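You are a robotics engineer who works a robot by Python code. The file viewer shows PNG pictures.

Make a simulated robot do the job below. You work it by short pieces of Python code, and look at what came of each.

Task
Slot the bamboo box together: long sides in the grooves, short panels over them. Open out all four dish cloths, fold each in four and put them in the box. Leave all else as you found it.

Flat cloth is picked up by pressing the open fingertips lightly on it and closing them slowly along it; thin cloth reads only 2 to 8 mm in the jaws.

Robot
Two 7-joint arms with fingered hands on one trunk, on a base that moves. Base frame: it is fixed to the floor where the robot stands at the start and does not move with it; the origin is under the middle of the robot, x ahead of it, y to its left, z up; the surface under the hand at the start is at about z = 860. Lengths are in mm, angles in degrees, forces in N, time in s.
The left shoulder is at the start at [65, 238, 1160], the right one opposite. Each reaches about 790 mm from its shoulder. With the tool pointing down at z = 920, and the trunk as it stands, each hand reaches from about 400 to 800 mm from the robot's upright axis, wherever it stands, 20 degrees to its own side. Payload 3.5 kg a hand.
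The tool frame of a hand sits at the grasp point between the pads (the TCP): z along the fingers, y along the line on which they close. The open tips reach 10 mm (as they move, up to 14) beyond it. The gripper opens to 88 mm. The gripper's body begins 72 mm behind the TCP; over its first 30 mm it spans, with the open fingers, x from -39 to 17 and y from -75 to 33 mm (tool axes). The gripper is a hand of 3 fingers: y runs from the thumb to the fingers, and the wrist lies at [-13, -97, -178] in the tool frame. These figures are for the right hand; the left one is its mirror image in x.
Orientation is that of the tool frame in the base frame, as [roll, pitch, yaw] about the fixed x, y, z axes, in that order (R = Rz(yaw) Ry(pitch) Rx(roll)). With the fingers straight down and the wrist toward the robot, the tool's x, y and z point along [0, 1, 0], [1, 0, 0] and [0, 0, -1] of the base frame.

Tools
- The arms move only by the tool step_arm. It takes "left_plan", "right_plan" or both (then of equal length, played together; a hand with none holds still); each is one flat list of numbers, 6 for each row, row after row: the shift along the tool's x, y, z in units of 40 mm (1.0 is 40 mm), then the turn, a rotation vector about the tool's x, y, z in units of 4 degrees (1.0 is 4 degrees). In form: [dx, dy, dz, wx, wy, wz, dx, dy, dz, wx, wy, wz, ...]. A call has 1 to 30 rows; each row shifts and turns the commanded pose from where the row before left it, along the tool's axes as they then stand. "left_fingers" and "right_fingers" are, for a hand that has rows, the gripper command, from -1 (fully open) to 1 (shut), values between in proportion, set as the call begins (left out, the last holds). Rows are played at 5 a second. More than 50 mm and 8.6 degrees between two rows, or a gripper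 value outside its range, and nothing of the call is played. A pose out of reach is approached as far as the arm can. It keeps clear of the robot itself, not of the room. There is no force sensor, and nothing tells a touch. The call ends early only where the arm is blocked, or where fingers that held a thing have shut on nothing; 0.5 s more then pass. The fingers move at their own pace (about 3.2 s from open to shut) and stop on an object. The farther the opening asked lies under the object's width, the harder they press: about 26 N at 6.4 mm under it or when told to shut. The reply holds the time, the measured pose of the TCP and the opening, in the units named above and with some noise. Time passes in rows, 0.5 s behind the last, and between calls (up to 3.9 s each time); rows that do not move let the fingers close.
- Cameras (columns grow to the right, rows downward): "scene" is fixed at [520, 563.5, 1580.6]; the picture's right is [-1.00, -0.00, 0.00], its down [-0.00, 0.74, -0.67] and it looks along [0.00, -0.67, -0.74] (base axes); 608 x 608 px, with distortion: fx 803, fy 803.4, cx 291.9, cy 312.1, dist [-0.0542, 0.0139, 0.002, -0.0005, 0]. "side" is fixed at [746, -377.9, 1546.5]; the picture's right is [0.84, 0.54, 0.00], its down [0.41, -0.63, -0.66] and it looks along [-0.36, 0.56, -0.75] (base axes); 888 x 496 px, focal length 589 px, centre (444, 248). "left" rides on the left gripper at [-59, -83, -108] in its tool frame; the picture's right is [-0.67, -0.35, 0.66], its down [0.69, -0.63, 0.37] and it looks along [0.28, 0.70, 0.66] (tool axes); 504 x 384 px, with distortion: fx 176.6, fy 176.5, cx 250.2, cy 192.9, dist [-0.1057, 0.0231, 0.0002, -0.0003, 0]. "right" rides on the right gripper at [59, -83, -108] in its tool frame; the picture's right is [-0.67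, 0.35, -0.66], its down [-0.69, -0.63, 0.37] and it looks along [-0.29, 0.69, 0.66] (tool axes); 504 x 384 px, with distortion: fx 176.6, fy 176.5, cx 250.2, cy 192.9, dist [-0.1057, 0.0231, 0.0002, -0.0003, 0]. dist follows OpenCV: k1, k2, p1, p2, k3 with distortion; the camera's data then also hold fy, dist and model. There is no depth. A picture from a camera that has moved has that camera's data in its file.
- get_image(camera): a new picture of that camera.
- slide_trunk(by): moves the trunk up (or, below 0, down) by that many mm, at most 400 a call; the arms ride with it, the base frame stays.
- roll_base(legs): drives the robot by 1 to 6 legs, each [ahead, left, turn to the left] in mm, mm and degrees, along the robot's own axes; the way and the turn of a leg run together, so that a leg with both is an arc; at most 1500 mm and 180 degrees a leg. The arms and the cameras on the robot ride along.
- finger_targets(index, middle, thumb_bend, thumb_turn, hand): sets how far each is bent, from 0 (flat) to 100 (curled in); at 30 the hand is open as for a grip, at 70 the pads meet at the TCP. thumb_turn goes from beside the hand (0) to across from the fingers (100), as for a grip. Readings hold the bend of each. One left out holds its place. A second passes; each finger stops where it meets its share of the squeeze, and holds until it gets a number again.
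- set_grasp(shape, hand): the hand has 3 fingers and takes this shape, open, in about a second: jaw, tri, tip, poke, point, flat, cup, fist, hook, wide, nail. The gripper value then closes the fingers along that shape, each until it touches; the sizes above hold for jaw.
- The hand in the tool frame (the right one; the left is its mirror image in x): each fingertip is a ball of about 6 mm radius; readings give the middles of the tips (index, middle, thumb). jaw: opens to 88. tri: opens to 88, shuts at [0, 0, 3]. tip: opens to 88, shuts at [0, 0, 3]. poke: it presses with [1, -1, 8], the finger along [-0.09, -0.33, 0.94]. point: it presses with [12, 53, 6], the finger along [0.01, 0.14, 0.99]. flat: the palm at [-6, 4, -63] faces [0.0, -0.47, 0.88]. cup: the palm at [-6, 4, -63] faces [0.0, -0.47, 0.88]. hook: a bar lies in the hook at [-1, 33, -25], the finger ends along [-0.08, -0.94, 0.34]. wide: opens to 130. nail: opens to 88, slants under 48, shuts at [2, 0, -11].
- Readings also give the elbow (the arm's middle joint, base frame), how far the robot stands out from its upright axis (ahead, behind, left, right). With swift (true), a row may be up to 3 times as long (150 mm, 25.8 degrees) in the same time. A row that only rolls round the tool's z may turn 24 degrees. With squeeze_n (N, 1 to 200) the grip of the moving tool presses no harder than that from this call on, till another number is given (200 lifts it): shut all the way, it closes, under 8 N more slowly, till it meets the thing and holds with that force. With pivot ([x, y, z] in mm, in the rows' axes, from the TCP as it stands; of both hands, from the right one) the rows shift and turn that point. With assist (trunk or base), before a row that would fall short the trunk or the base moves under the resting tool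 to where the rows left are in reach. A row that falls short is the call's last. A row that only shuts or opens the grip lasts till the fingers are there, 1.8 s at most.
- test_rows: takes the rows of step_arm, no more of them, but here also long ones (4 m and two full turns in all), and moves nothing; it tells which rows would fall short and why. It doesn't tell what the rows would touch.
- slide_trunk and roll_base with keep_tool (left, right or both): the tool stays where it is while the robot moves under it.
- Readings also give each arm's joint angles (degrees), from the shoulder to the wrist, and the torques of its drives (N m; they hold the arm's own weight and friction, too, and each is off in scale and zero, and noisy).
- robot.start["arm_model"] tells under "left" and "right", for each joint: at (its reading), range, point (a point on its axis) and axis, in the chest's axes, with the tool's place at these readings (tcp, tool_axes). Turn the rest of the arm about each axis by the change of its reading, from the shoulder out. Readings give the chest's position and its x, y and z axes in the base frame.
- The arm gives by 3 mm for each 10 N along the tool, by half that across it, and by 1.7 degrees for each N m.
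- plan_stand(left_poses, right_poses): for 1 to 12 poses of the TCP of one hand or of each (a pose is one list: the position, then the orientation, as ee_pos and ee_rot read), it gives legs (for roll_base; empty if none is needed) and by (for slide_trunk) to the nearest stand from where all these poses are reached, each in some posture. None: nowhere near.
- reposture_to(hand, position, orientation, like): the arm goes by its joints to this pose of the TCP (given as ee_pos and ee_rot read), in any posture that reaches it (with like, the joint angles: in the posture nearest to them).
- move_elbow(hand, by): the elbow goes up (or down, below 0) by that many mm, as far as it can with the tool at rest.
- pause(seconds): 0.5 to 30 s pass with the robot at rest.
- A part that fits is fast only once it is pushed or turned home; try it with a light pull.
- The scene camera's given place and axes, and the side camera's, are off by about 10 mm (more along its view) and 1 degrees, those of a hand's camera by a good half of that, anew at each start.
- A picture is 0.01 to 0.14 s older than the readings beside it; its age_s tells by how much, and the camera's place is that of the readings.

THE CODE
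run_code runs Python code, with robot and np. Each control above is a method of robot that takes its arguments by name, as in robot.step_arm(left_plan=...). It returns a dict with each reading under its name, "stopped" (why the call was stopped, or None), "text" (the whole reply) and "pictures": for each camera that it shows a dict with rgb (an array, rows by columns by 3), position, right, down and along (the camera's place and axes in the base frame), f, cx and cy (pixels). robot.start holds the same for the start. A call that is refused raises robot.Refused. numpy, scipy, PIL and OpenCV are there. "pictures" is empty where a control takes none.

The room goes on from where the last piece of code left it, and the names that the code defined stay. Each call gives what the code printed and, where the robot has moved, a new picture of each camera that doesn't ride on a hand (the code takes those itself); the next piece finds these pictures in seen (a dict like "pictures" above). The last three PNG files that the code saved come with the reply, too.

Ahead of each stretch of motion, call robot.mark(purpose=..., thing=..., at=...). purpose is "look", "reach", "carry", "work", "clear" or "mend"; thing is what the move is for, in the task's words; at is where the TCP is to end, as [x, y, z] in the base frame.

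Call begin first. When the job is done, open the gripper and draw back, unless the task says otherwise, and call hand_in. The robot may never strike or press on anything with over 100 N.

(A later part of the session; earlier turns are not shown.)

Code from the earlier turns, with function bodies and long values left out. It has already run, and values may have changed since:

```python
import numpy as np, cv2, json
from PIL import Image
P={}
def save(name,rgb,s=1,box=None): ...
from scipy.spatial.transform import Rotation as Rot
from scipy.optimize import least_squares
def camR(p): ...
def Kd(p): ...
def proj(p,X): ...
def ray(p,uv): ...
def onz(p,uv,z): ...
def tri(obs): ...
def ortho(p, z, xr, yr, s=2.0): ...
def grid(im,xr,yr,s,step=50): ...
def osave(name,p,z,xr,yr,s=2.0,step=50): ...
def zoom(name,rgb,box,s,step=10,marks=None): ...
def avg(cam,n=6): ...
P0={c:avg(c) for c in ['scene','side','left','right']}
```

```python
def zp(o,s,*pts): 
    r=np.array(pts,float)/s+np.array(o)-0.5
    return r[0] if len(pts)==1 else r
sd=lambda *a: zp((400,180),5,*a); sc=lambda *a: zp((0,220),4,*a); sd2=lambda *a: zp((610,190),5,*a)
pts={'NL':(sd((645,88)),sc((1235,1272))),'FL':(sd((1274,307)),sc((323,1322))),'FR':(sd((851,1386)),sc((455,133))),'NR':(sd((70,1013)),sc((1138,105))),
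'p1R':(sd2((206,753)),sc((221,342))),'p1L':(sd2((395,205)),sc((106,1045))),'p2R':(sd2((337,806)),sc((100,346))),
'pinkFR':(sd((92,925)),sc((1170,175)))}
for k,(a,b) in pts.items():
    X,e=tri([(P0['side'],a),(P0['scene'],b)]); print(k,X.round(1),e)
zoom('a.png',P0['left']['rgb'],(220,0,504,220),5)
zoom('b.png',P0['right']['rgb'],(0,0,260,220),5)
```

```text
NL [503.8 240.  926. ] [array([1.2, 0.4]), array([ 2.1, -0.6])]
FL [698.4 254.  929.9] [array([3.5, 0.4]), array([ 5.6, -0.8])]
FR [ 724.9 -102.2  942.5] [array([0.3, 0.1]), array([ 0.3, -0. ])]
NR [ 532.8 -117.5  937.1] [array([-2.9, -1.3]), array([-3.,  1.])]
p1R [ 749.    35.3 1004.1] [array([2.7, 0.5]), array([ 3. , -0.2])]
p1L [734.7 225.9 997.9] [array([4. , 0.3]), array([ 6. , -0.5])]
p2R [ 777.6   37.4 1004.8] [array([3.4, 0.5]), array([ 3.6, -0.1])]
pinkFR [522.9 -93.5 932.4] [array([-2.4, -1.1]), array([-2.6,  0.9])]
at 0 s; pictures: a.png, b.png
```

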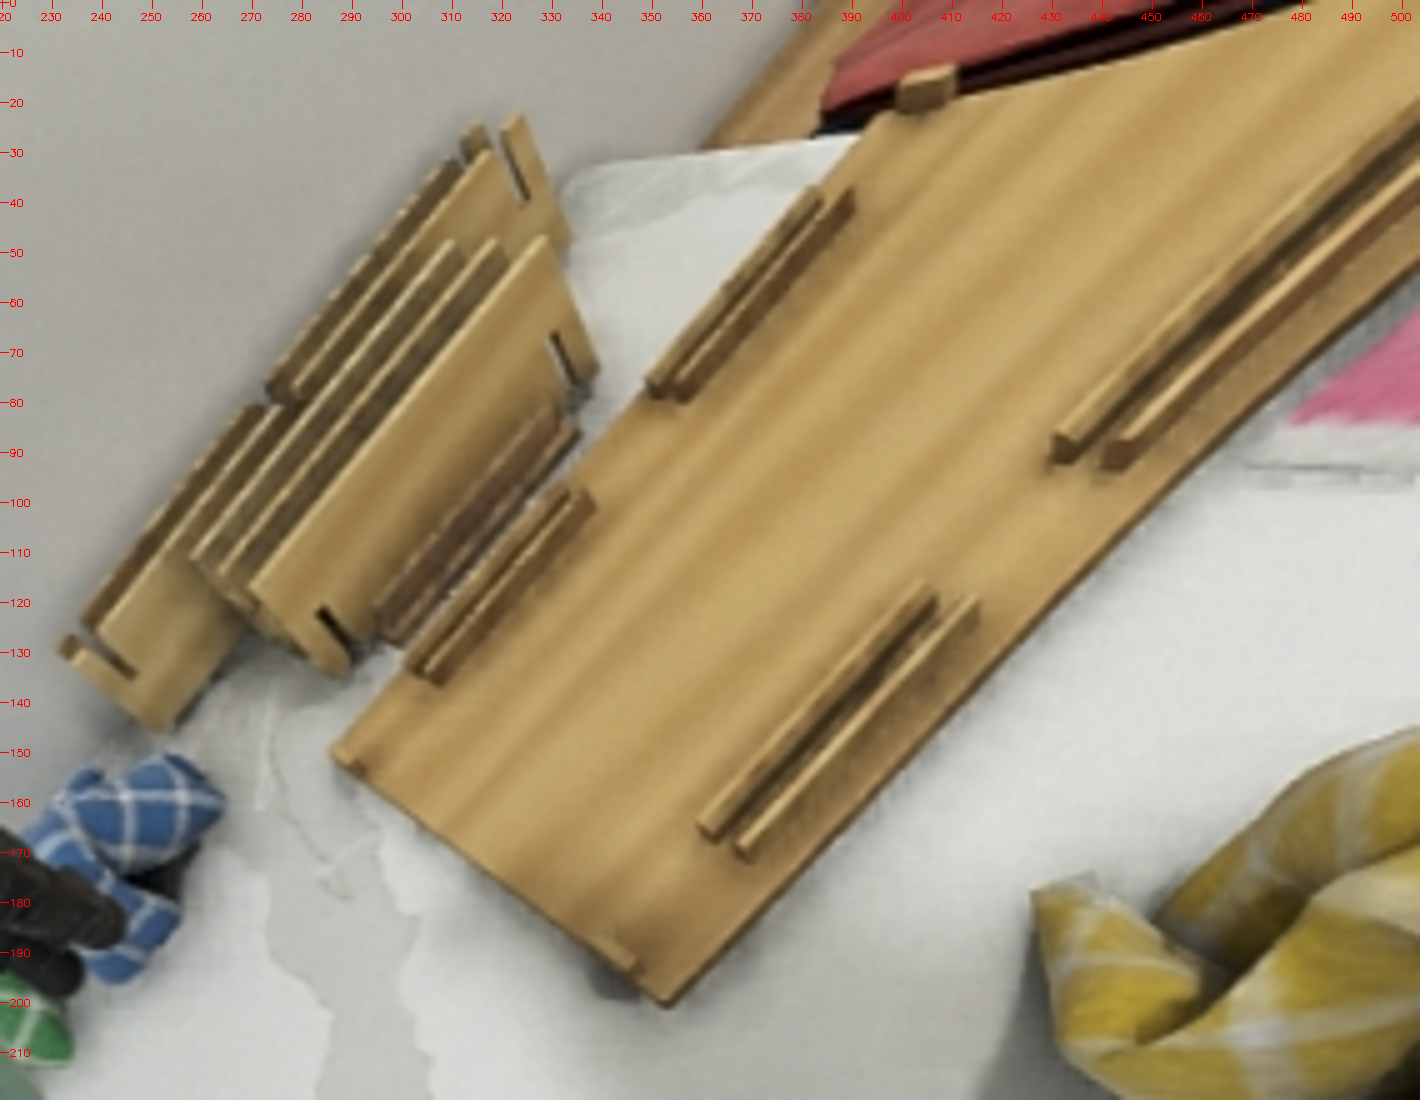

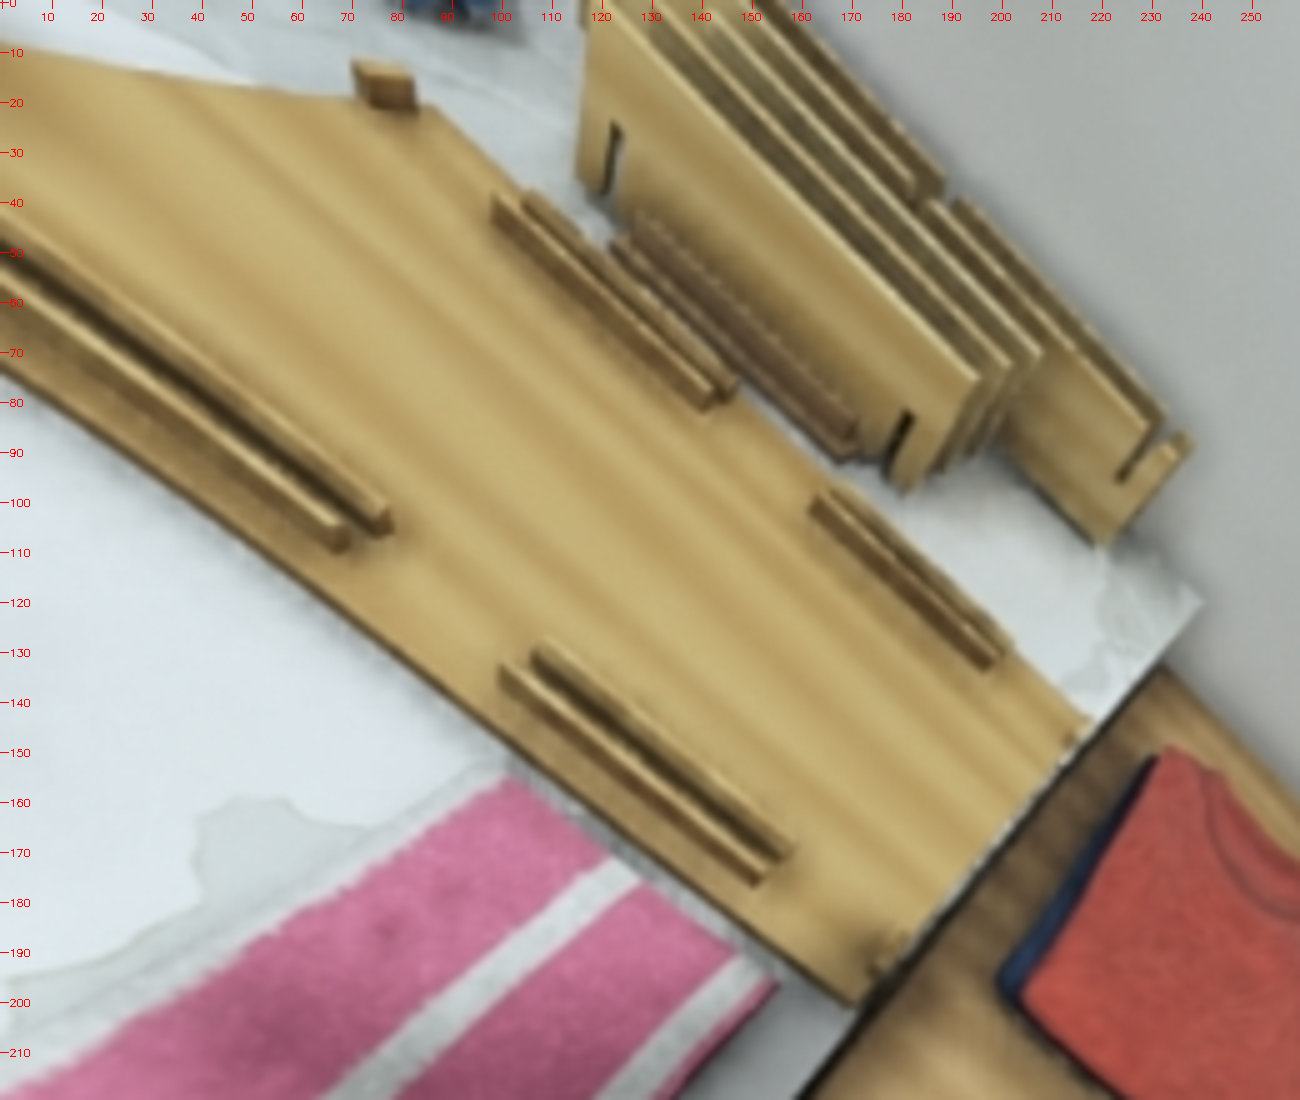

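```python
st=robot.start
def Rm(rot): return Rot.from_euler('xyz',rot,degrees=True).as_matrix()
def tips(st,h): return np.array(st[h+'_ee_pos'])+np.array(st[h+'_fingertips'])@Rm(st[h+'_ee_rot']).T
TL,TR=tips(st,'left'),tips(st,'right')
print(TL,TR)
def zarr(rgb,box,s,step=10,marks=None):
    zoom('_t.png',rgb,box,s,step,marks); a=np.array(Image.open('_t.png')); import os; os.remove('_t.png'); return a
def mosaic(name,arrs,cols=2):
    h=max(a.shape[0] for a in arrs); w=max(a.shape[1] for a in arrs); rows=(len(arrs)+cols-1)//cols
    o=np.full((rows*(h+4),cols*(w+4),3),255,np.uint8)
    for i,a in enumerate(arrs): o[(i//cols)*(h+4):(i//cols)*(h+4)+a.shape[0],(i%cols)*(w+4):(i%cols)*(w+4)+a.shape[1]]=a
    Image.fromarray(o).save(name)
def bright(rgb,g=0.6): return (255*(rgb/255.)**g).astype(np.uint8)
arrs=[]
for c in ['scene','side']:
    for T in (TL,TR):
        uv=proj(P0[c],T); print(c,uv.round(1))
        for m in (uv[:2].mean(0),uv[2]):
            b=(int(m[0])-25,int(m[1])-25,int(m[0])+25,int(m[1])+25)
            arrs.append(zarr(bright(P0[c]['rgb']),b,7,10,uv))
mosaic('a.png',arrs,4)
arrs=[]
for c,T in (('left',TL),('right',TR)):
    uv=proj(P0[c],T); print(c,uv.round(1))
    for m in (uv[:2].mean(0),uv[2]):
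        b=(int(m[0])-30,int(m[1])-30,int(m[0])+30,int(m[1])+30)
        arrs.append(zarr(bright(P0[c]['rgb']),b,8,10,uv))
mosaic('b.png',arrs,2)
```

```text
[[ 510.19730692  324.7        1102.6139576 ]
 [ 510.6948627   339.8        1101.21308706]
 [ 410.39763346  330.         1102.88814121]] [[ 511.89713254 -161.9        1109.41413228]
 [ 513.09416365 -175.6        1107.71204048]
 [ 413.39885336 -166.         1110.48604575]]
scene [[307.2 533.2]
 [306.6 556.2]
 [463.  540.2]]
scene [[299.7  97.6]
 [298.5  91.8]
 [393.6  94.8]]
side [[576.3  69.8]
 [581.   65.8]
 [513.9  47.3]]
side [[355.3 312.6]
 [347.  325. ]
 [271.5 269.2]]
left [[239.8 186. ]
 [231.2 196.3]
 [282.1 284.4]]
right [[261.3 186.2]
 [269.1 195.2]
 [219.8 281.6]]
at 0 s; pictures: a.png, b.png
```

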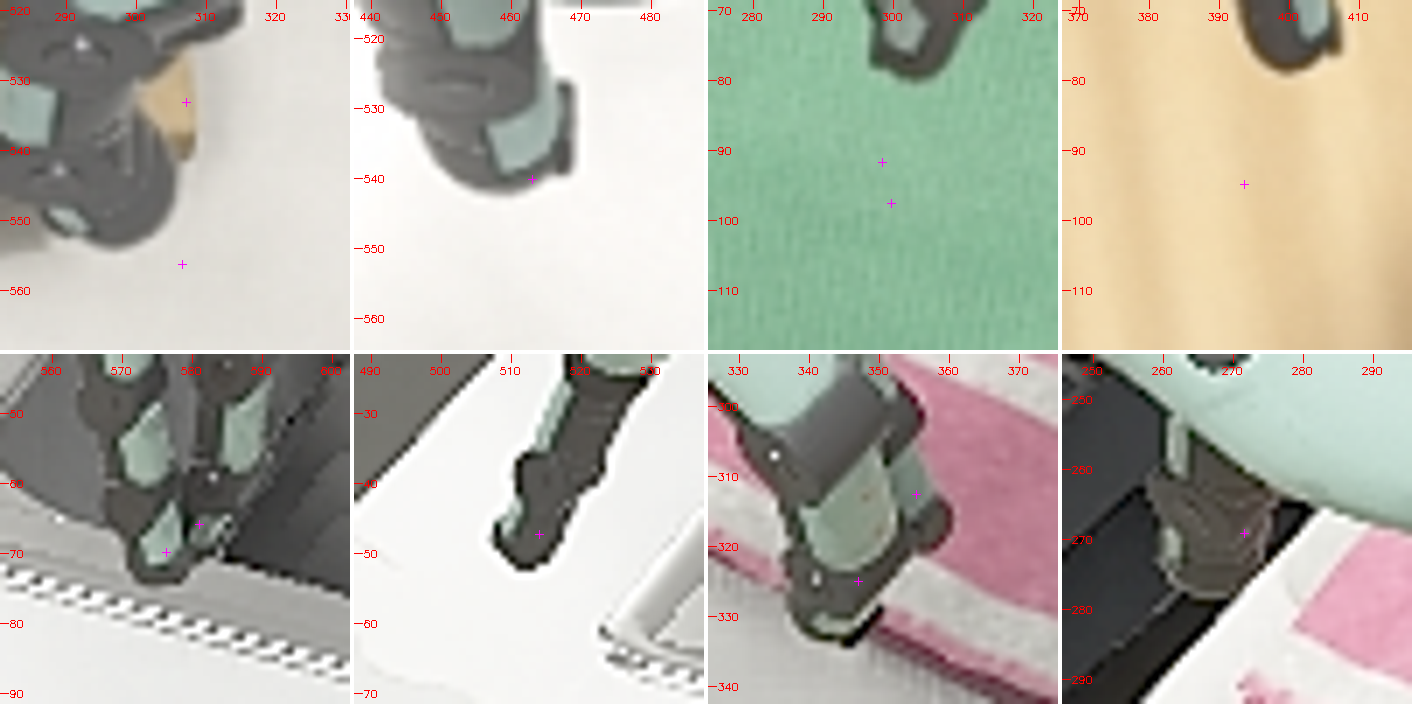

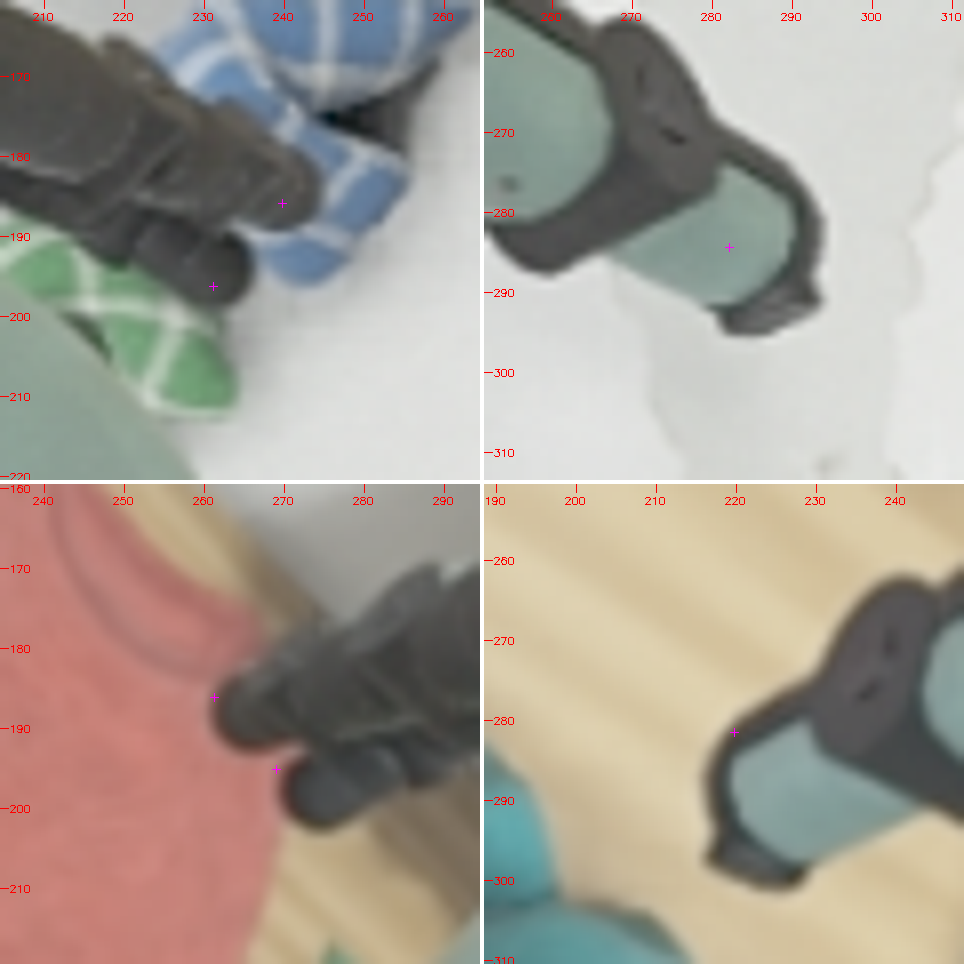

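```python
lf=lambda *a: zp((220,0),5,*a); rt=lambda *a: zp((0,0),5,*a)
# model parameters
M0=dict(bx=615,by=70,byaw=4.3,bz=930,L=358,W=195,g=79,r=7.5,e1=25,e2=128,h=10,
        rx=790,ry=135,ryaw=4.3,pitch=30,rz=1002,Ls=192,Ll=350,H=70,
        o1=0,o2=0,o3=0,o4=0,o5=0,d1=0,d2=0,d3=0,d4=0,d5=0,rzl=1002)
def Bp(M,u,v,w=0):
    a=np.radians(M['byaw']); return np.array([M['bx']+u*np.cos(a)-v*np.sin(a),M['by']+u*np.sin(a)+v*np.cos(a),M['bz']+w])
def Rp(M,i,v,w=0,u=0):
    a=np.radians(M['ryaw']); u=u+(i-3)*M['pitch']+M['d%d'%i]; v=v+M['o%d'%i]
    return np.array([M['rx']+u*np.cos(a)-v*np.sin(a),M['ry']+u*np.sin(a)+v*np.cos(a),(M['rz'] if i<4 else M['rzl'])+w])
def corner(su,sv): return lambda M:Bp(M,su*M['W']/2,sv*M['L']/2)
def rail(su,outer,sv,end): return lambda M:Bp(M,su*(M['g']+(1 if outer else -1)*M['r']),sv*M['e%d'%end],M['h'])
def ptop(i,sv): return lambda M:Rp(M,i,sv*(M['Ls'] if i<4 else M['Ll'])/2)
def pbot(i,sv): return lambda M:Rp(M,i,sv*(M['Ls'] if i<4 else M['Ll'])/2,-M['H'])
fixed=lambda X:(lambda M:np.array(X))
OBS=[]  # (view, fn, uv, sigma)
def add(view,fn,uv,s=0.6): OBS.append((view,fn,np.array(uv,float),s))
VIEWS={c+'0':(c,P0[c]) for c in P0}
for k,(su,sv) in dict(NL=(-1,1),FL=(1,1),FR=(1,-1),NR=(-1,-1)).items():
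    add('side0',corner(su,sv),pts[k][0]); add('scene0',corner(su,sv),pts[k][1])
add('left0',corner(-1,1),lf((668,1001))); add('left0',corner(1,-1),lf((875,117)))
add('right0',corner(1,1),rt((432,105))); add('right0',corner(-1,-1),rt((853,1003)))
for su,o,sv,e2,e1 in [(1,1,-1,(474,231),(445,520)),(1,0,-1,(533,229),(508,515)),(1,1,1,(387,1076),(422,707)),(1,0,1,(463,1073),(491,701)),
   (-1,0,-1,(1047,203),(1062,487)),(-1,1,-1,(1103,203),(1125,484)),(-1,0,1,(1093,1039),(1075,673)),(-1,1,1,(1164,1035),(1139,669))]:
    add('scene0',rail(su,o,sv,2),sc(e2)); add('scene0',rail(su,o,sv,1),sc(e1))
for su,o,sv,e2,e1 in [(-1,1,1,(618,172),(478,402)),(-1,0,1,(672,191),(532,421)),(-1,1,-1,(212,836),(391,550)),(-1,0,-1,(270,858),(446,570)),
   (1,0,1,(1141,361),(1027,620)),(1,1,1,(1200,383),(1089,643)),(1,0,-1,(816,1113),(960,785)),(1,1,-1,(887,1143),(1026,809))]:
    add('side0',rail(su,o,sv,2),sd(e2)); add('side0',rail(su,o,sv,1),sd(e1))
for su,o,sv,e2,e1 in [(-1,0,1,(703,823),(920,580)),(-1,1,1,(745,848),(975,597)),(-1,0,-1,None,(1060,433)),(-1,1,-1,None,(1122,440)),(1,1,1,(405,657),(570,485)),(1,0,1,(428,672),(587,492)),(1,1,-1,(815,187),(650,378)),(1,0,-1,(848,190),(680,380))]:
    if e2: add('left0',rail(su,o,sv,2),lf(e2),0.8)
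    add('left0',rail(su,o,sv,1),lf(e1),0.8)
for su,o,sv,e2,e1 in [(-1,1,1,None,(338,528)),(-1,0,1,None,(385,513)),(-1,1,-1,(755,873),(503,667)),(-1,0,-1,(793,848),(543,643)),(1,0,1,(495,195),(712,390)),(1,1,1,(533,188),(740,380)),(1,0,-1,(993,655),(815,495)),(1,1,-1,(1015,645),(843,485))]:
    if e2: add('right0',rail(su,o,sv,2),rt(e2),0.8)
    add('right0',rail(su,o,sv,1),rt(e1),0.8)
for i,a,b in [(1,(206,753),(395,205)),(2,(337,806),(508,243)),(3,(470,858),(623,283)),(4,(541,1226),(789,130)),(5,(692,1288),(903,168))]:
    add('side0',ptop(i,-1),sd2(a)); add('side0',ptop(i,1),sd2(b))
for i,a in [(1,(129,908)),(2,(250,962)),(3,(372,1012)),(4,(427,1360)),(5,(567,1422))]: add('side0',pbot(i,-1),sd2(a),0.8)
add('scene0',ptop(1,-1),sc((221,342))); add('scene0',ptop(1,1),sc((106,1045))); add('scene0',ptop(2,-1),sc((100,346)))
add('scene0',pbot(1,1),sc((180,1199)));add('scene0',pbot(2,1),sc((50,1207)))
for i,a in [(1,(543,237)),(2,(493,240)),(3,(452,241)),(4,(519,115)),(5,(477,124))]: add('left0',ptop(i,-1),lf(a),0.8)
add('left0',ptop(1,1),lf((252,587)),0.8); add('left0',ptop(2,1),lf((220,572)),0.8); add('left0',ptop(3,1),lf((193,558)),0.8);add('left0',ptop(4,1),lf((75,657)),1.0)
for i,a in [(1,(977,377)),(2,(1010,362)),(3,(1040,352)),(4,(1178,458)),(5,(1193,445))]: add('right0',ptop(i,-1),rt(a),0.8)
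for v,X,uv,s in [('scene0',TL[1],(297.2,545.5),2),('scene0',TL[2],(458.5,533.8),2),('scene0',TR[0],(303.2,74.8),1.5),('scene0',TR[2],(400,73.8),1.5),
 ('side0',TL[0],(575.2,70.2),1.2),('side0',TL[2],(512.2,48.2),1.2),('side0',TR[0],(355.5,316),1.8),('side0',TR[1],(344,328),1.8),('side0',TR[2],(267.5,272.8),1.8),
 ('left0',TL[0],(239.2,183.8),1),('left0',TL[1],(230.8,193.8),1),('left0',TL[2],(285,283),2),('right0',TR[0],(266.2,187.8),1),('right0',TR[1],(274.7,197.7),1),('right0',TR[2],(225.2,287.5),2)]:
    add(v,fixed(X),uv,s)
CAL={c:np.zeros(6) for c in ['scene','side','left','right']}
def corr(c,p,cal=None):
    d=(cal or CAL)[c]; R=camR(p); q=dict(p)
    q['position']=np.array(p['position'])+d[:3]@R
    R2=Rot.from_rotvec(np.radians(d[3:])).as_matrix()@R
    q['right'],q['down'],q['along']=R2; return q
PRI={k:1e3 for k in M0}
for i in range(1,6): PRI['o%d'%i]=3; PRI['d%d'%i]=0.7
M=dict(M0)
def fit(verbose=True):
    global M,CAL,COV
    keys=list(M0); cams=list(CAL)
    def un(x): return dict(zip(keys,x[:len(keys)])),{c:x[len(keys)+6*i:len(keys)+6*i+6] for i,c in enumerate(cams)}
    byv={}
    for o in OBS: byv.setdefault(o[0],[]).append(o)
    def res(x,det=False):
        m,cal=un(x); r=[]; D={}
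        for v,os_ in byv.items():
            c,p=VIEWS[v]; q=corr(c,p,cal)
            e=proj(q,np.array([o[1](m) for o in os_]))-np.array([o[2] for o in os_]); D[v]=e
            r.append((e/np.array([o[3] for o in os_])[:,None]).ravel())
        if det: return D
        for c in cams:
            s=np.array([7,7,12,.8,.8,.8]) if c in('scene','side') else np.array([3.5,3.5,5,.5,.5,.5])
            r.append(cal[c]/s)
        r.append([(m[k]-M0[k])/PRI[k] for k in keys])
        return np.concatenate(r)
    x0=np.r_[[M.get(k,M0[k]) for k in keys],np.concatenate([CAL[c] for c in cams])]
    s=least_squares(res,x0,loss='soft_l1',f_scale=2)
    M,CAL=un(s.x); sdv=np.sqrt(np.diag(np.linalg.inv(s.jac.T@s.jac)))
    if verbose:
        print({k:(round(float(M[k]),1),round(float(sdv[i]),1)) for i,k in enumerate(keys)})
        for c in cams: print(c,CAL[c].round(2))
        for v,e in res(s.x,True).items(): print(v,'rms',np.sqrt((e**2).mean()).round(2),[(i,e[i].round(1).tolist()) for i in range(len(e)) if np.abs(e[i]).max()>1.5])
fit()
```

```text
{'bx': (611.9, 0.8), 'by': (79.9, 0.6), 'byaw': (4.8, 0.1), 'bz': (919.4, 1.1), 'L': (355.4, 0.9), 'W': (194.5, 0.7), 'g': (77.7, 0.2), 'r': (8.0, 0.1), 'e1': (28.3, 0.2), 'e2': (127.1, 0.3), 'h': (13.2, 0.4), 'rx': (796.1, 1.2), 'ry': (148.1, 1.6), 'ryaw': (4.9, 0.1), 'pitch': (29.0, 0.3), 'rz': (988.1, 0.9), 'Ls': (188.8, 0.6), 'Ll': (341.9, 1.4), 'H': (69.2, 0.8), 'o1': (0.4, 1.4), 'o2': (0.3, 1.4), 'o3': (0.2, 1.5), 'o4': (-0.7, 1.5), 'o5': (-0.2, 1.5), 'd1': (0.1, 0.6), 'd2': (0.0, 0.4), 'd3': (-0.2, 0.4), 'd4': (0.2, 0.5), 'd5': (-0.0, 0.6), 'rzl': (988.0, 1.3)}
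scene [ 6.3  -1.71 17.98  1.39  0.34  1.04]
side [-0.42 -3.78  2.98  0.16 -0.2  -0.03]
left [-1.85  2.3   2.78  0.04 -0.57 -0.25]
right [-2.58 -2.74  2.21  0.16  0.66  0.21]
side0 rms 0.45 [(37, [-2.3, -0.4])]
scene0 rms 0.42 []
left0 rms 0.48 [(9, [-2.3, -0.6])]
right0 rms 0.56 [(4, [1.8, 0.0])]
at 0 s; pictures: none, as the robot has not moved
```

```python
C={c:corr(c,P0[c]) for c in P0}
for nm,obs in {'pinkFR':[(C['side'],sd((92,925))),(C['scene'],sc((1170,175))),(C['right'],rt((778,985)))],
  'counterNR':[(C['side'],(247,307)),(C['scene'],(499,241))],
  'counterFR':[(C['left'],lf((570,168))),(C['right'],rt((1205,602)))],
  'mark':[(C['side'],sd((180,490))),(C['right'],rt((200,815)))],
  }.items():
    X,e=tri(obs); print(nm,X.round(1),e)
osave('a.png',C['side'],912,(150,950),(-300,800),1.25)
osave('b.png',C['scene'],912,(150,950),(-300,800),1.25)
osave('c.png',C['left'],912,(150,950),(-300,800),1.25)
```

```text
pinkFR [519.8 -81.9 914.7] [array([-0.4,  0.1]), array([0.1, 0.2]), array([ 0.1, -0.3])]
counterNR [ 277.8 -129.7  909.2] [array([-0.8, -0.5]), array([-0.9,  0.5])]
counterFR [902.1 -78.2 909.1] [array([0.6, 0.7]), array([ 0.6, -0.6])]
mark [453.   61.8 889.1] [array([ 0.7, -0.9]), array([0.8, 1. ])]
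at 0 s; pictures: a.png, b.png, c.png
```

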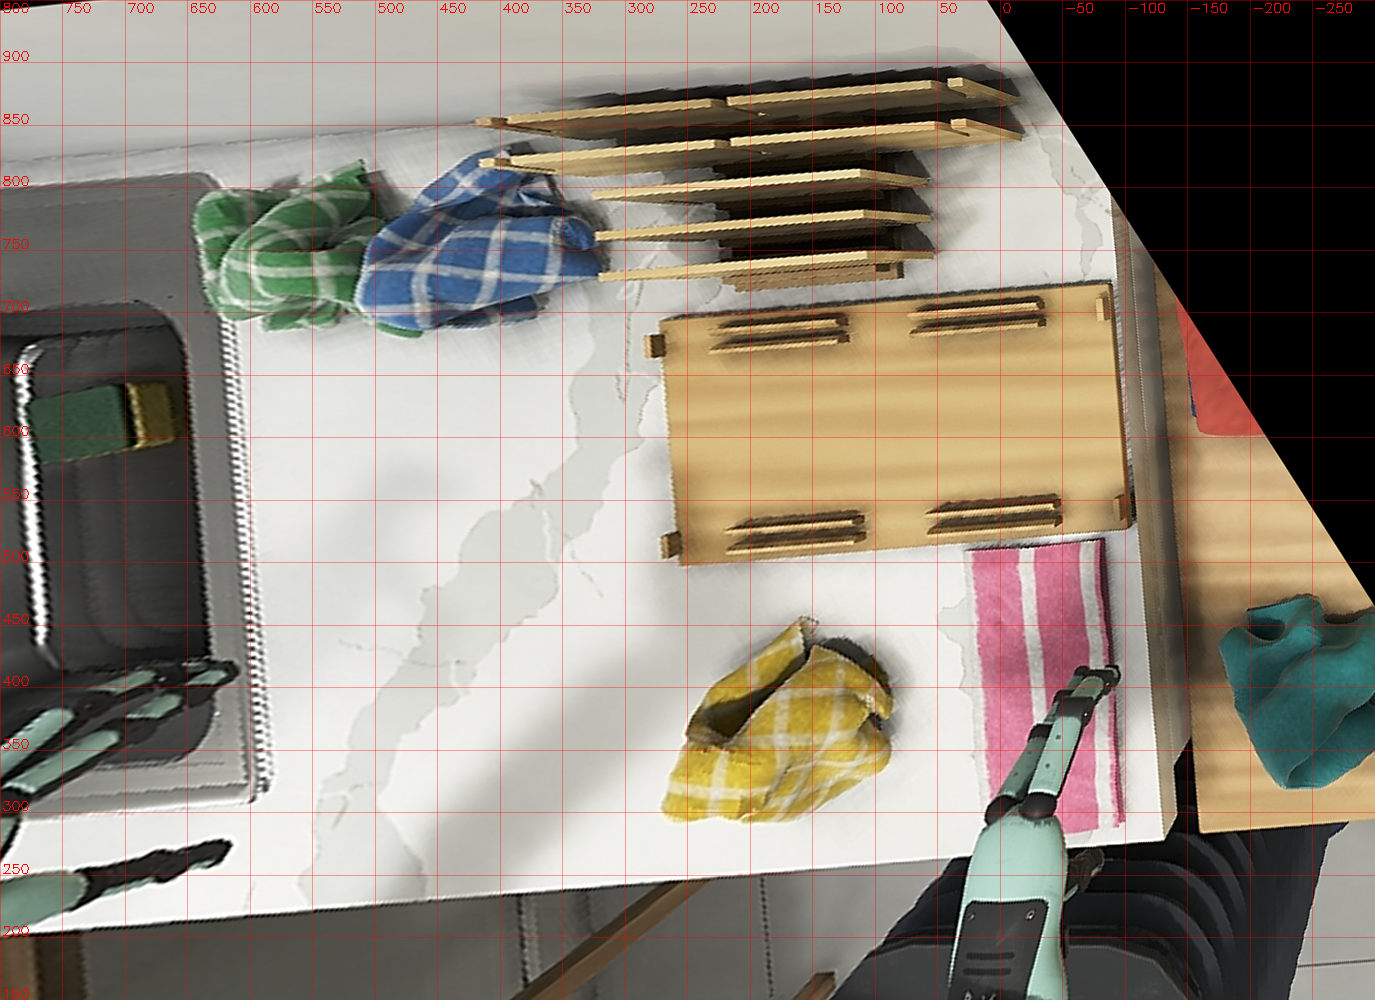

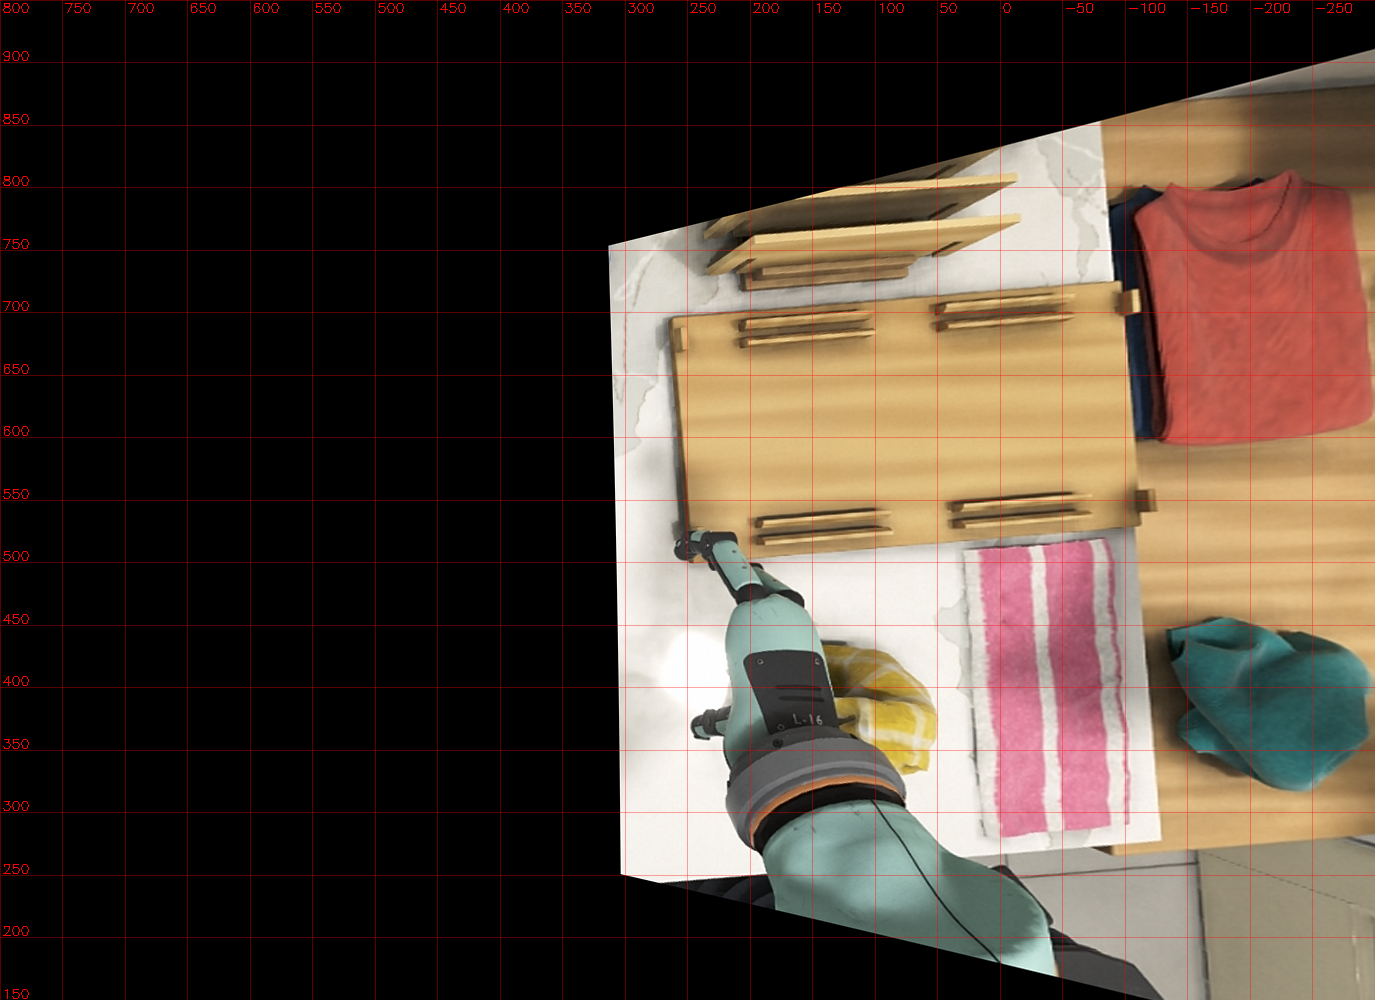

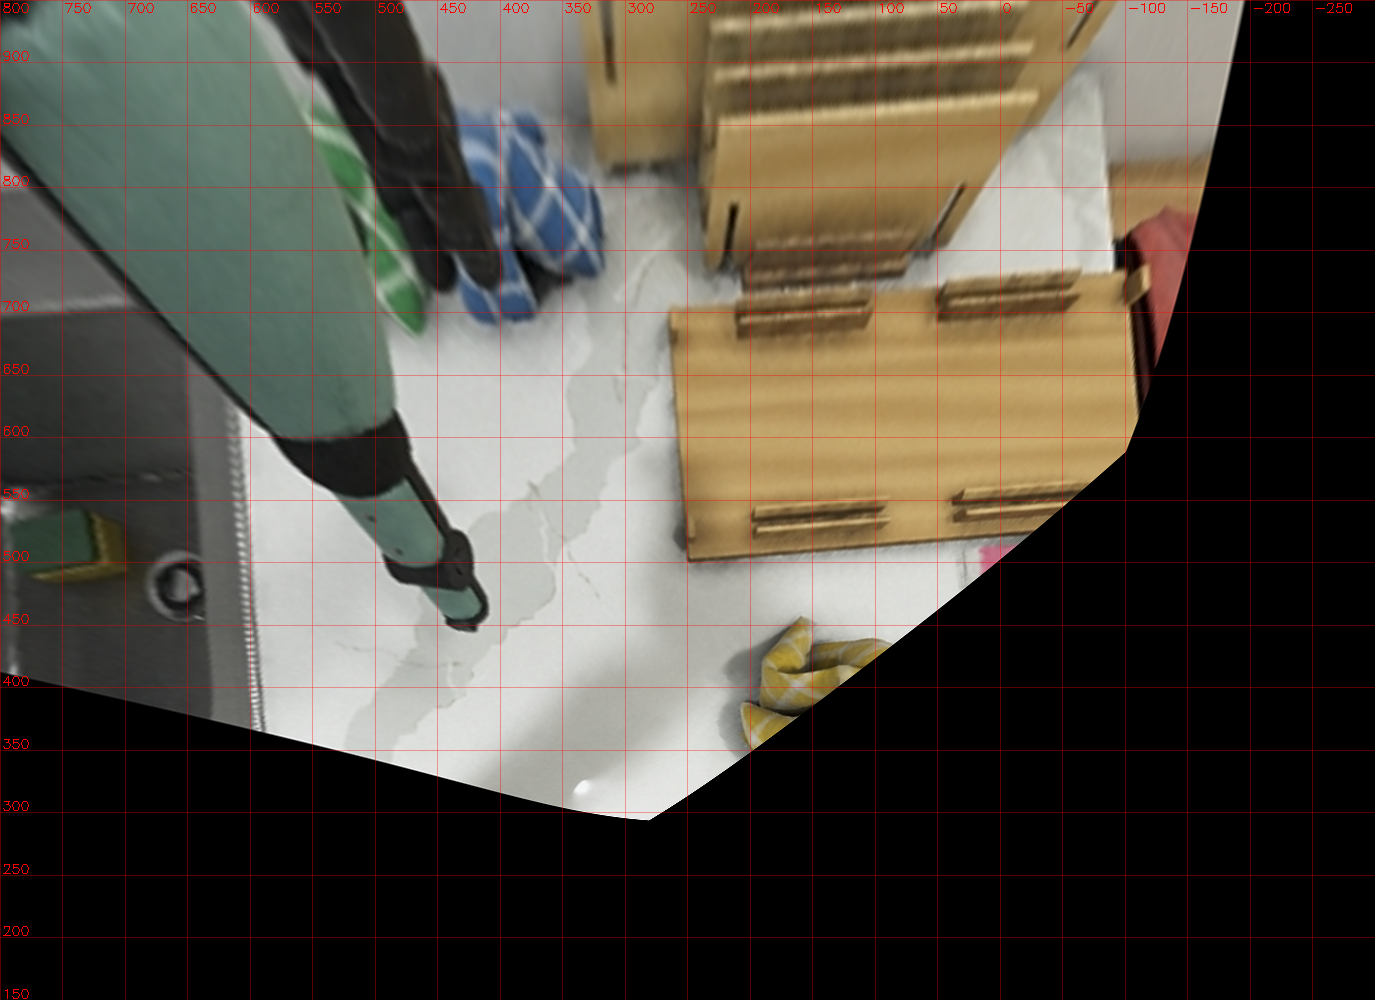

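```python
def Rtool(yaw=0,tilt=0,side=0):
    # yaw: heading of tool y (0 = +x); tilt>0: fingers point ahead; side>0: fingers point to the left
    R0=np.array([[0,1,0],[1,0,0],[0,0,-1.]]).T
    return Rot.from_euler('z',yaw,degrees=True).as_matrix()@Rot.from_euler('x',side,degrees=True).as_matrix()@Rot.from_euler('y',-tilt,degrees=True).as_matrix()@R0
def eul(R): return Rot.from_matrix(R).as_euler('xyz',degrees=True)
def pose(p,R): return [float(v) for v in list(p)+list(eul(R))]
print(Rtool(0,20),Rtool(0,0,20))
for h in ['left','right']:
  for t in [0,15,30]:
    ps=[pose(Rp(M,5,0,-12),Rtool(4.9,t)),pose(Rp(M,5,0,90),Rtool(4.9,t)),pose(Bp(M,-78,0,57),Rtool(4.9))]
    r=robot.plan_stand(**{h+'_poses':ps}); print(h,t,r['text'])
zoom('a.png',bright(P0['scene']['rgb']),(280,0,420,90),9)
zoom('b.png',bright(P0['side']['rgb']),(30,90,400,440),4)
```

```text
[[ 0.          0.93969262  0.34202014]
 [ 1.          0.          0.        ]
 [ 0.          0.34202014 -0.93969262]] [[ 0.          1.          0.        ]
 [ 0.93969262  0.          0.34202014]
 [ 0.34202014  0.         -0.93969262]]
left 0 legs: [[0.0, 0.0, -60.0]]
by: 100.0
left 15 legs: [[0.0, 0.0, -60.0]]
by: 100.0
left 30 legs: [[0.0, 0.0, -60.0]]
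by: 100.0
right 0 legs: [[0.0, 75.0, 0.0], [0.0, 0.0, 90.0]]
by: 100.0
right 15 legs: [[0.0, 0.0, 90.0]]
by: -100.0
right 30 legs: [[0.0, 0.0, 90.0]]
by: -100.0
at 0 s; pictures: scene, side, a.png, b.png
```

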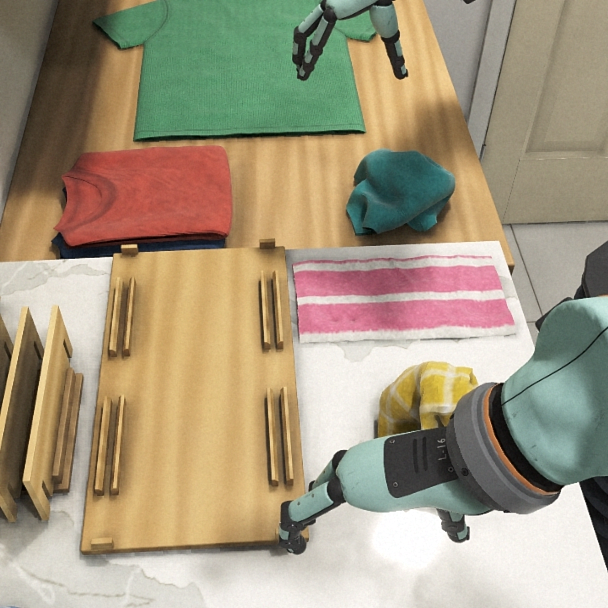

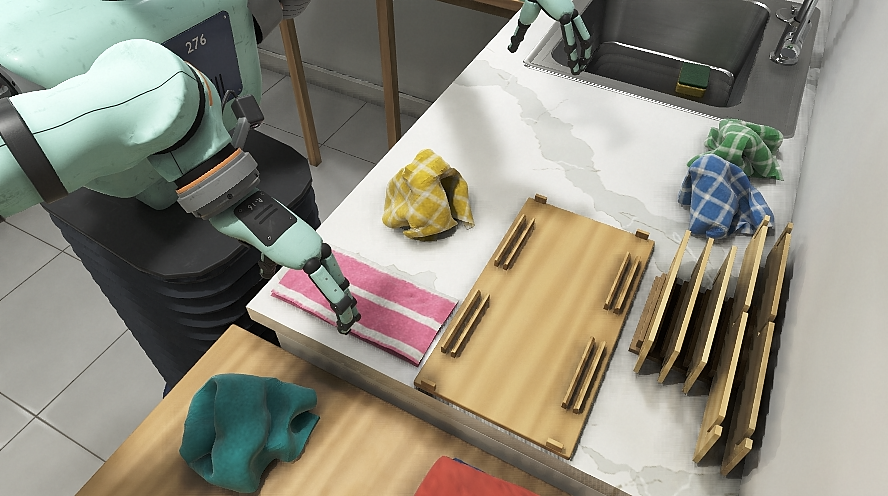

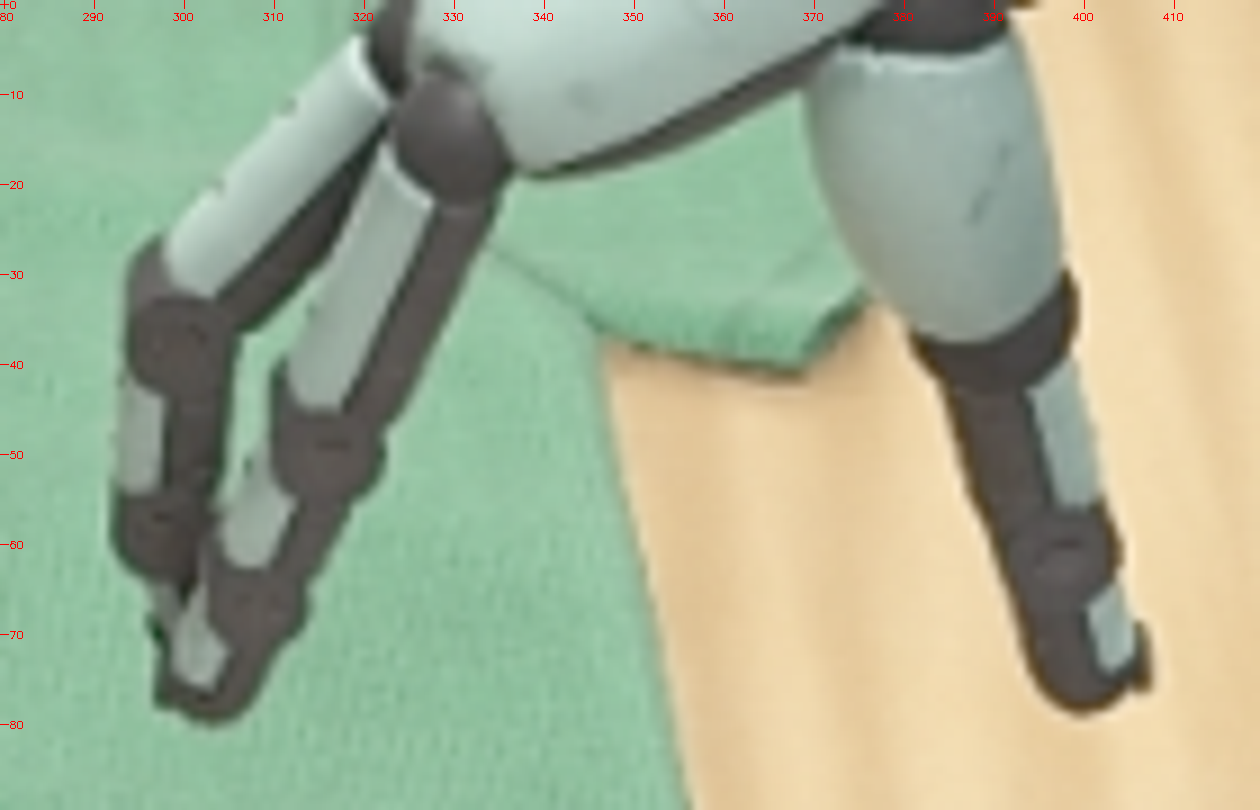

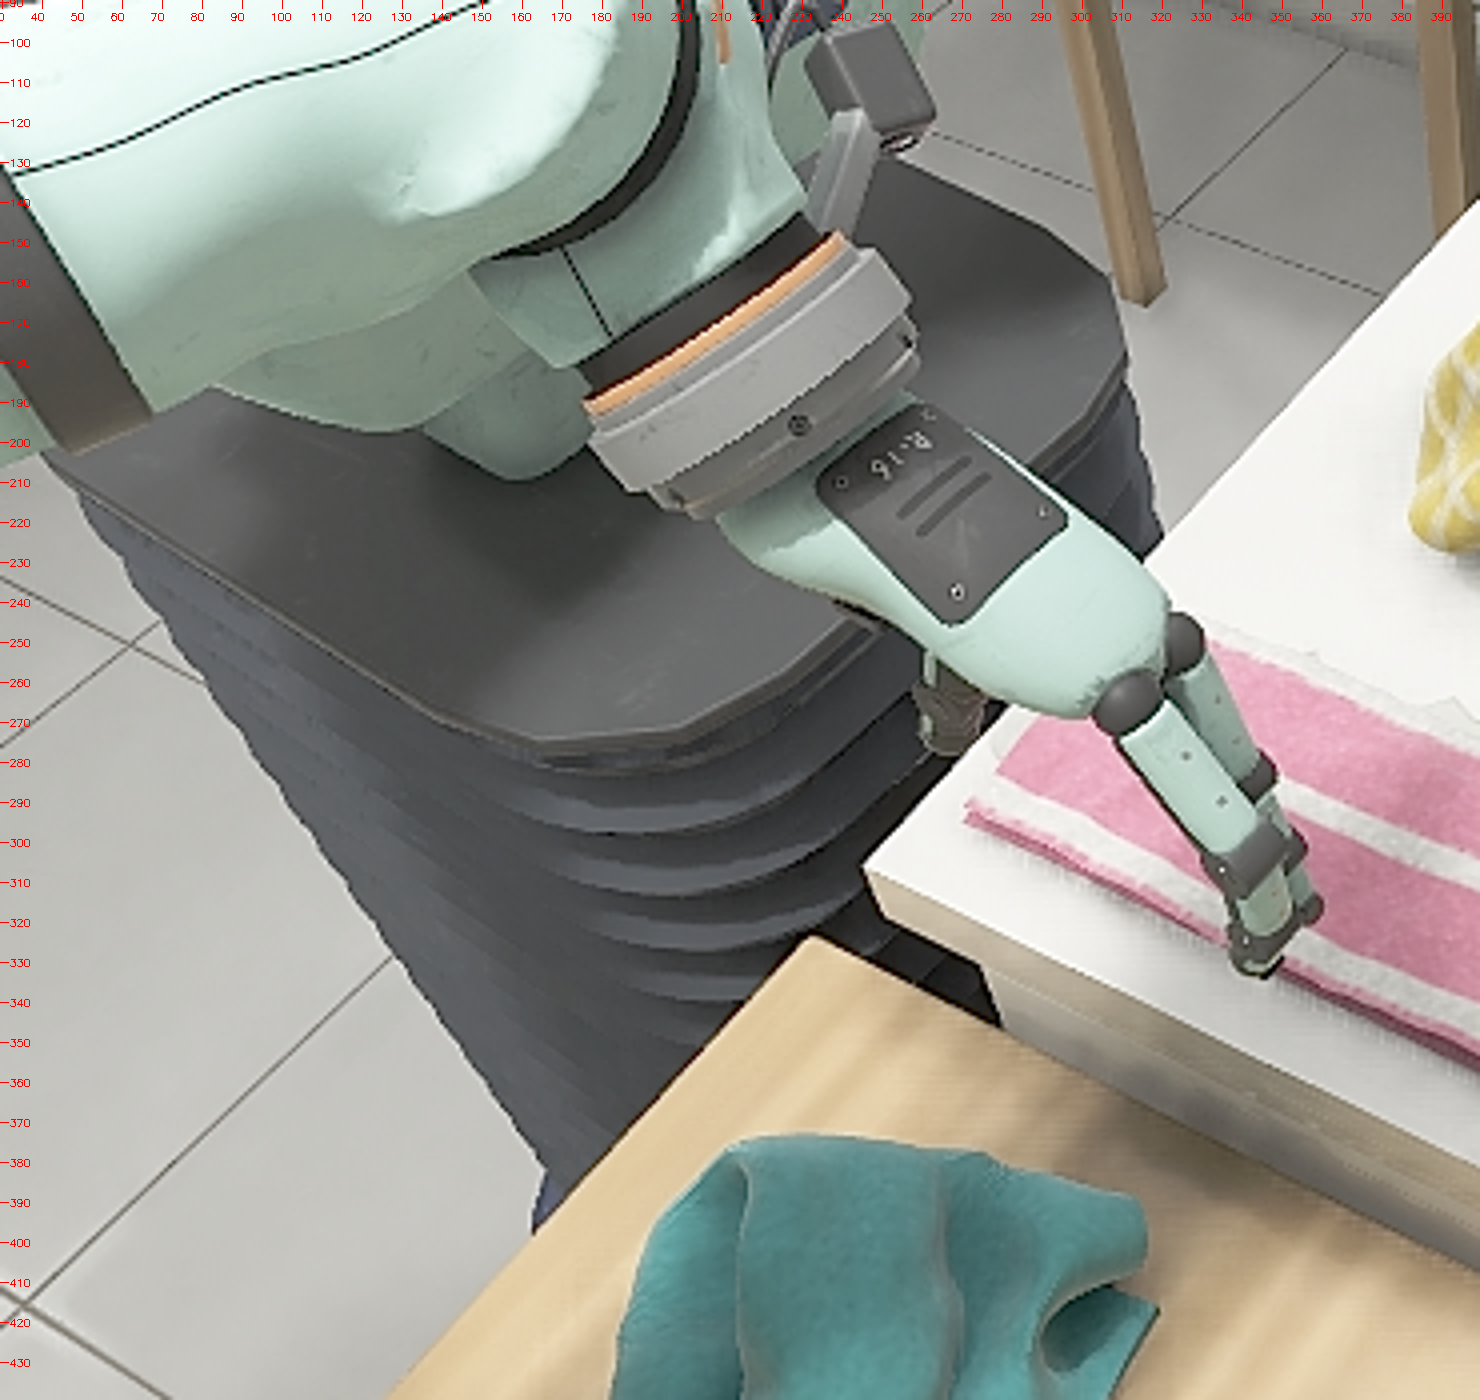

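```python
AM=robot.start['arm_model']
def fk(h,q,ret=False):
    m=AM[h]; R=np.eye(3); t=np.zeros(3); ps=[];ax=[]
    for i in range(7):
        a=np.array(m['axis'][i]); a=a/np.linalg.norm(a); p=np.array(m['point'][i])
        ps.append(R@p+t); ax.append(R@a)
        Ri=Rot.from_rotvec(a*np.radians(q[i]-m['at'][i])).as_matrix()
        t=R@(p-Ri@p)+t; R=R@Ri
    T=np.array(m['tool_axes']).T; u,s,vt=np.linalg.svd(T); T=u@vt
    if ret: return R@np.array(m['tcp'])+t,R@T,np.array(ps),np.array(ax)
    return R@np.array(m['tcp'])+t,R@T
def chest(st): return np.array(st['chest position']),np.array(st['chest axes']).T
cp,cR=chest(st)
for h in ['left','right']:
    p,R,ps,ax=fk(h,AM[h]['at'],True); print(cp+cR@p,eul(cR@R)); print((cp+ps@cR.T).round(0)); print(np.linalg.norm(ps[3]-ps[1]),np.linalg.norm(ps[5]-ps[3]))
def rows_to(p0,R0,p1,R1,n):
    rows=[];rv=Rot.from_matrix(R0.T@R1).as_rotvec(degrees=True)/n; R=R0
    for i in range(n):
        rows+=list(R.T@(np.array(p1)-p0)/n/40)+list(rv/4); R=R@Rot.from_rotvec(rv,degrees=True).as_matrix()
    return [float(v) for v in rows]
p0=np.array(st['left_ee_pos']);R0=Rm(st['left_ee_rot'])
for tgt,t in [(Rp(M,5,0,-12),0),(Rp(M,5,0,-12),25),(Rp(M,4,0,-12),0),(Rp(M,1,0,-12),0)]:
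    r=robot.test_rows(left_plan=rows_to(p0,R0,tgt,Rtool(4.9,t),20)); print(tgt.round(),t,r['text'])
bs=lambda *a: zp((30,90),4,*a)
for z in [600,650,700,750,800]:
    print(z,onz(C['side'],bs((50,465),(540,742),(680,722),(790,672),(1125,365),(1110,280),(1050,225),(890,160)),z)[:,:2].round().tolist())
```

```text
[ 457.96414  329.65863 1106.70887] [ 1.79913289e+02 -1.73669291e-02  8.99586021e+01]
[[  48.  173. 1155.]
 [  65.  238. 1160.]
 [  83.  326. 1172.]
 [ 151.  524. 1211.]
 [ 230.  480. 1240.]
 [ 361.  342. 1284.]
 [ 394.  342. 1241.]]
302.54634355747885 287.2473846704265
[ 459.71836 -167.03816 1113.38292] [ 1.79953811e+02 -5.30730053e-02  8.99763106e+01]
[[  48. -173. 1155.]
 [  70. -233. 1177.]
 [ 119. -302. 1207.]
 [ 256. -446. 1284.]
 [ 307. -366. 1294.]
 [ 363. -180. 1291.]
 [ 396. -180. 1247.]]
302.5392205979251 287.38094926421275
[854. 153. 976.] 0 left hand would fall short: row 16, 17, 18, 19, 20 (row 16: the arm is stretched; short by 19.0 mm and 0.0 degrees; no clear posture reaches the last pose from here; it does with the base 100.0 mm ahead and 0.0 to the left and the trunk moved by -150.0; with assist the robot looks for a place from which the rows are in reach)
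left fingertips at the last pose, as now bent (base frame): [[902.0, 151.0, 976.0], [901.0, 165.0, 975.0], [803.0, 148.0, 977.0]]
[854. 153. 976.] 25 left hand would fall short: row 19, 20 (row 19: the arm is stretched; short by 23.0 mm and 1.0 degrees; the last pose is in reach with the trunk moved by -100.0 mm; with assist the robot looks for a place from which the rows are in reach)
left fingertips at the last pose, as now bent (base frame): [[898.0, 151.0, 997.0], [898.0, 165.0, 996.0], [808.0, 148.0, 956.0]]
[825. 150. 976.] 0 left hand would fall short: row 17, 18, 19, 20 (row 17: the arm is stretched; short by 15.0 mm and 0.0 degrees; no clear posture reaches the last pose from here; it does with the base 100.0 mm ahead and 0.0 to the left and the trunk moved by -150.0; with assist the robot looks for a place from which the rows are in reach)
left fingertips at the last pose, as now bent (base frame): [[873.0, 148.0, 976.0], [873.0, 162.0, 975.0], [774.0, 145.0, 977.0]]
[738. 144. 976.] 0 every row is in reach
left fingertips at the last pose, as now bent (base frame): [[786.0, 142.0, 976.0], [786.0, 156.0, 975.0], [687.0, 139.0, 977.0]]
600 [[-543.0, -59.0], [-147.0, -44.0], [-96.0, 4.0], [-74.0, 58.0], [-84.0, 336.0], [-143.0, 390.0], [-211.0, 410.0], [-343.0, 404.0]]
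650 [[-475.0, -76.0], [-100.0, -62.0], [-52.0, -16.0], [-31.0, 36.0], [-41.0, 299.0], [-97.0, 350.0], [-160.0, 369.0], [-286.0, 363.0]]
700 [[-407.0, -92.0], [-53.0, -79.0], [-8.0, -36.0], [13.0, 13.0], [3.0, 261.0], [-50.0, 309.0], [-110.0, 327.0], [-228.0, 322.0]]
750 [[-339.0, -109.0], [-6.0, -97.0], [37.0, -56.0], [56.0, -10.0], [47.0, 224.0], [-3.0, 269.0], [-60.0, 286.0], [-171.0, 281.0]]
800 [[-271.0, -126.0], [41.0, -114.0], [81.0, -76.0], [99.0, -33.0], [91.0, 186.0], [44.0, 229.0], [-9.0, 244.0], [-114.0, 239.0]]
at 0 s; pictures: scene, side
```

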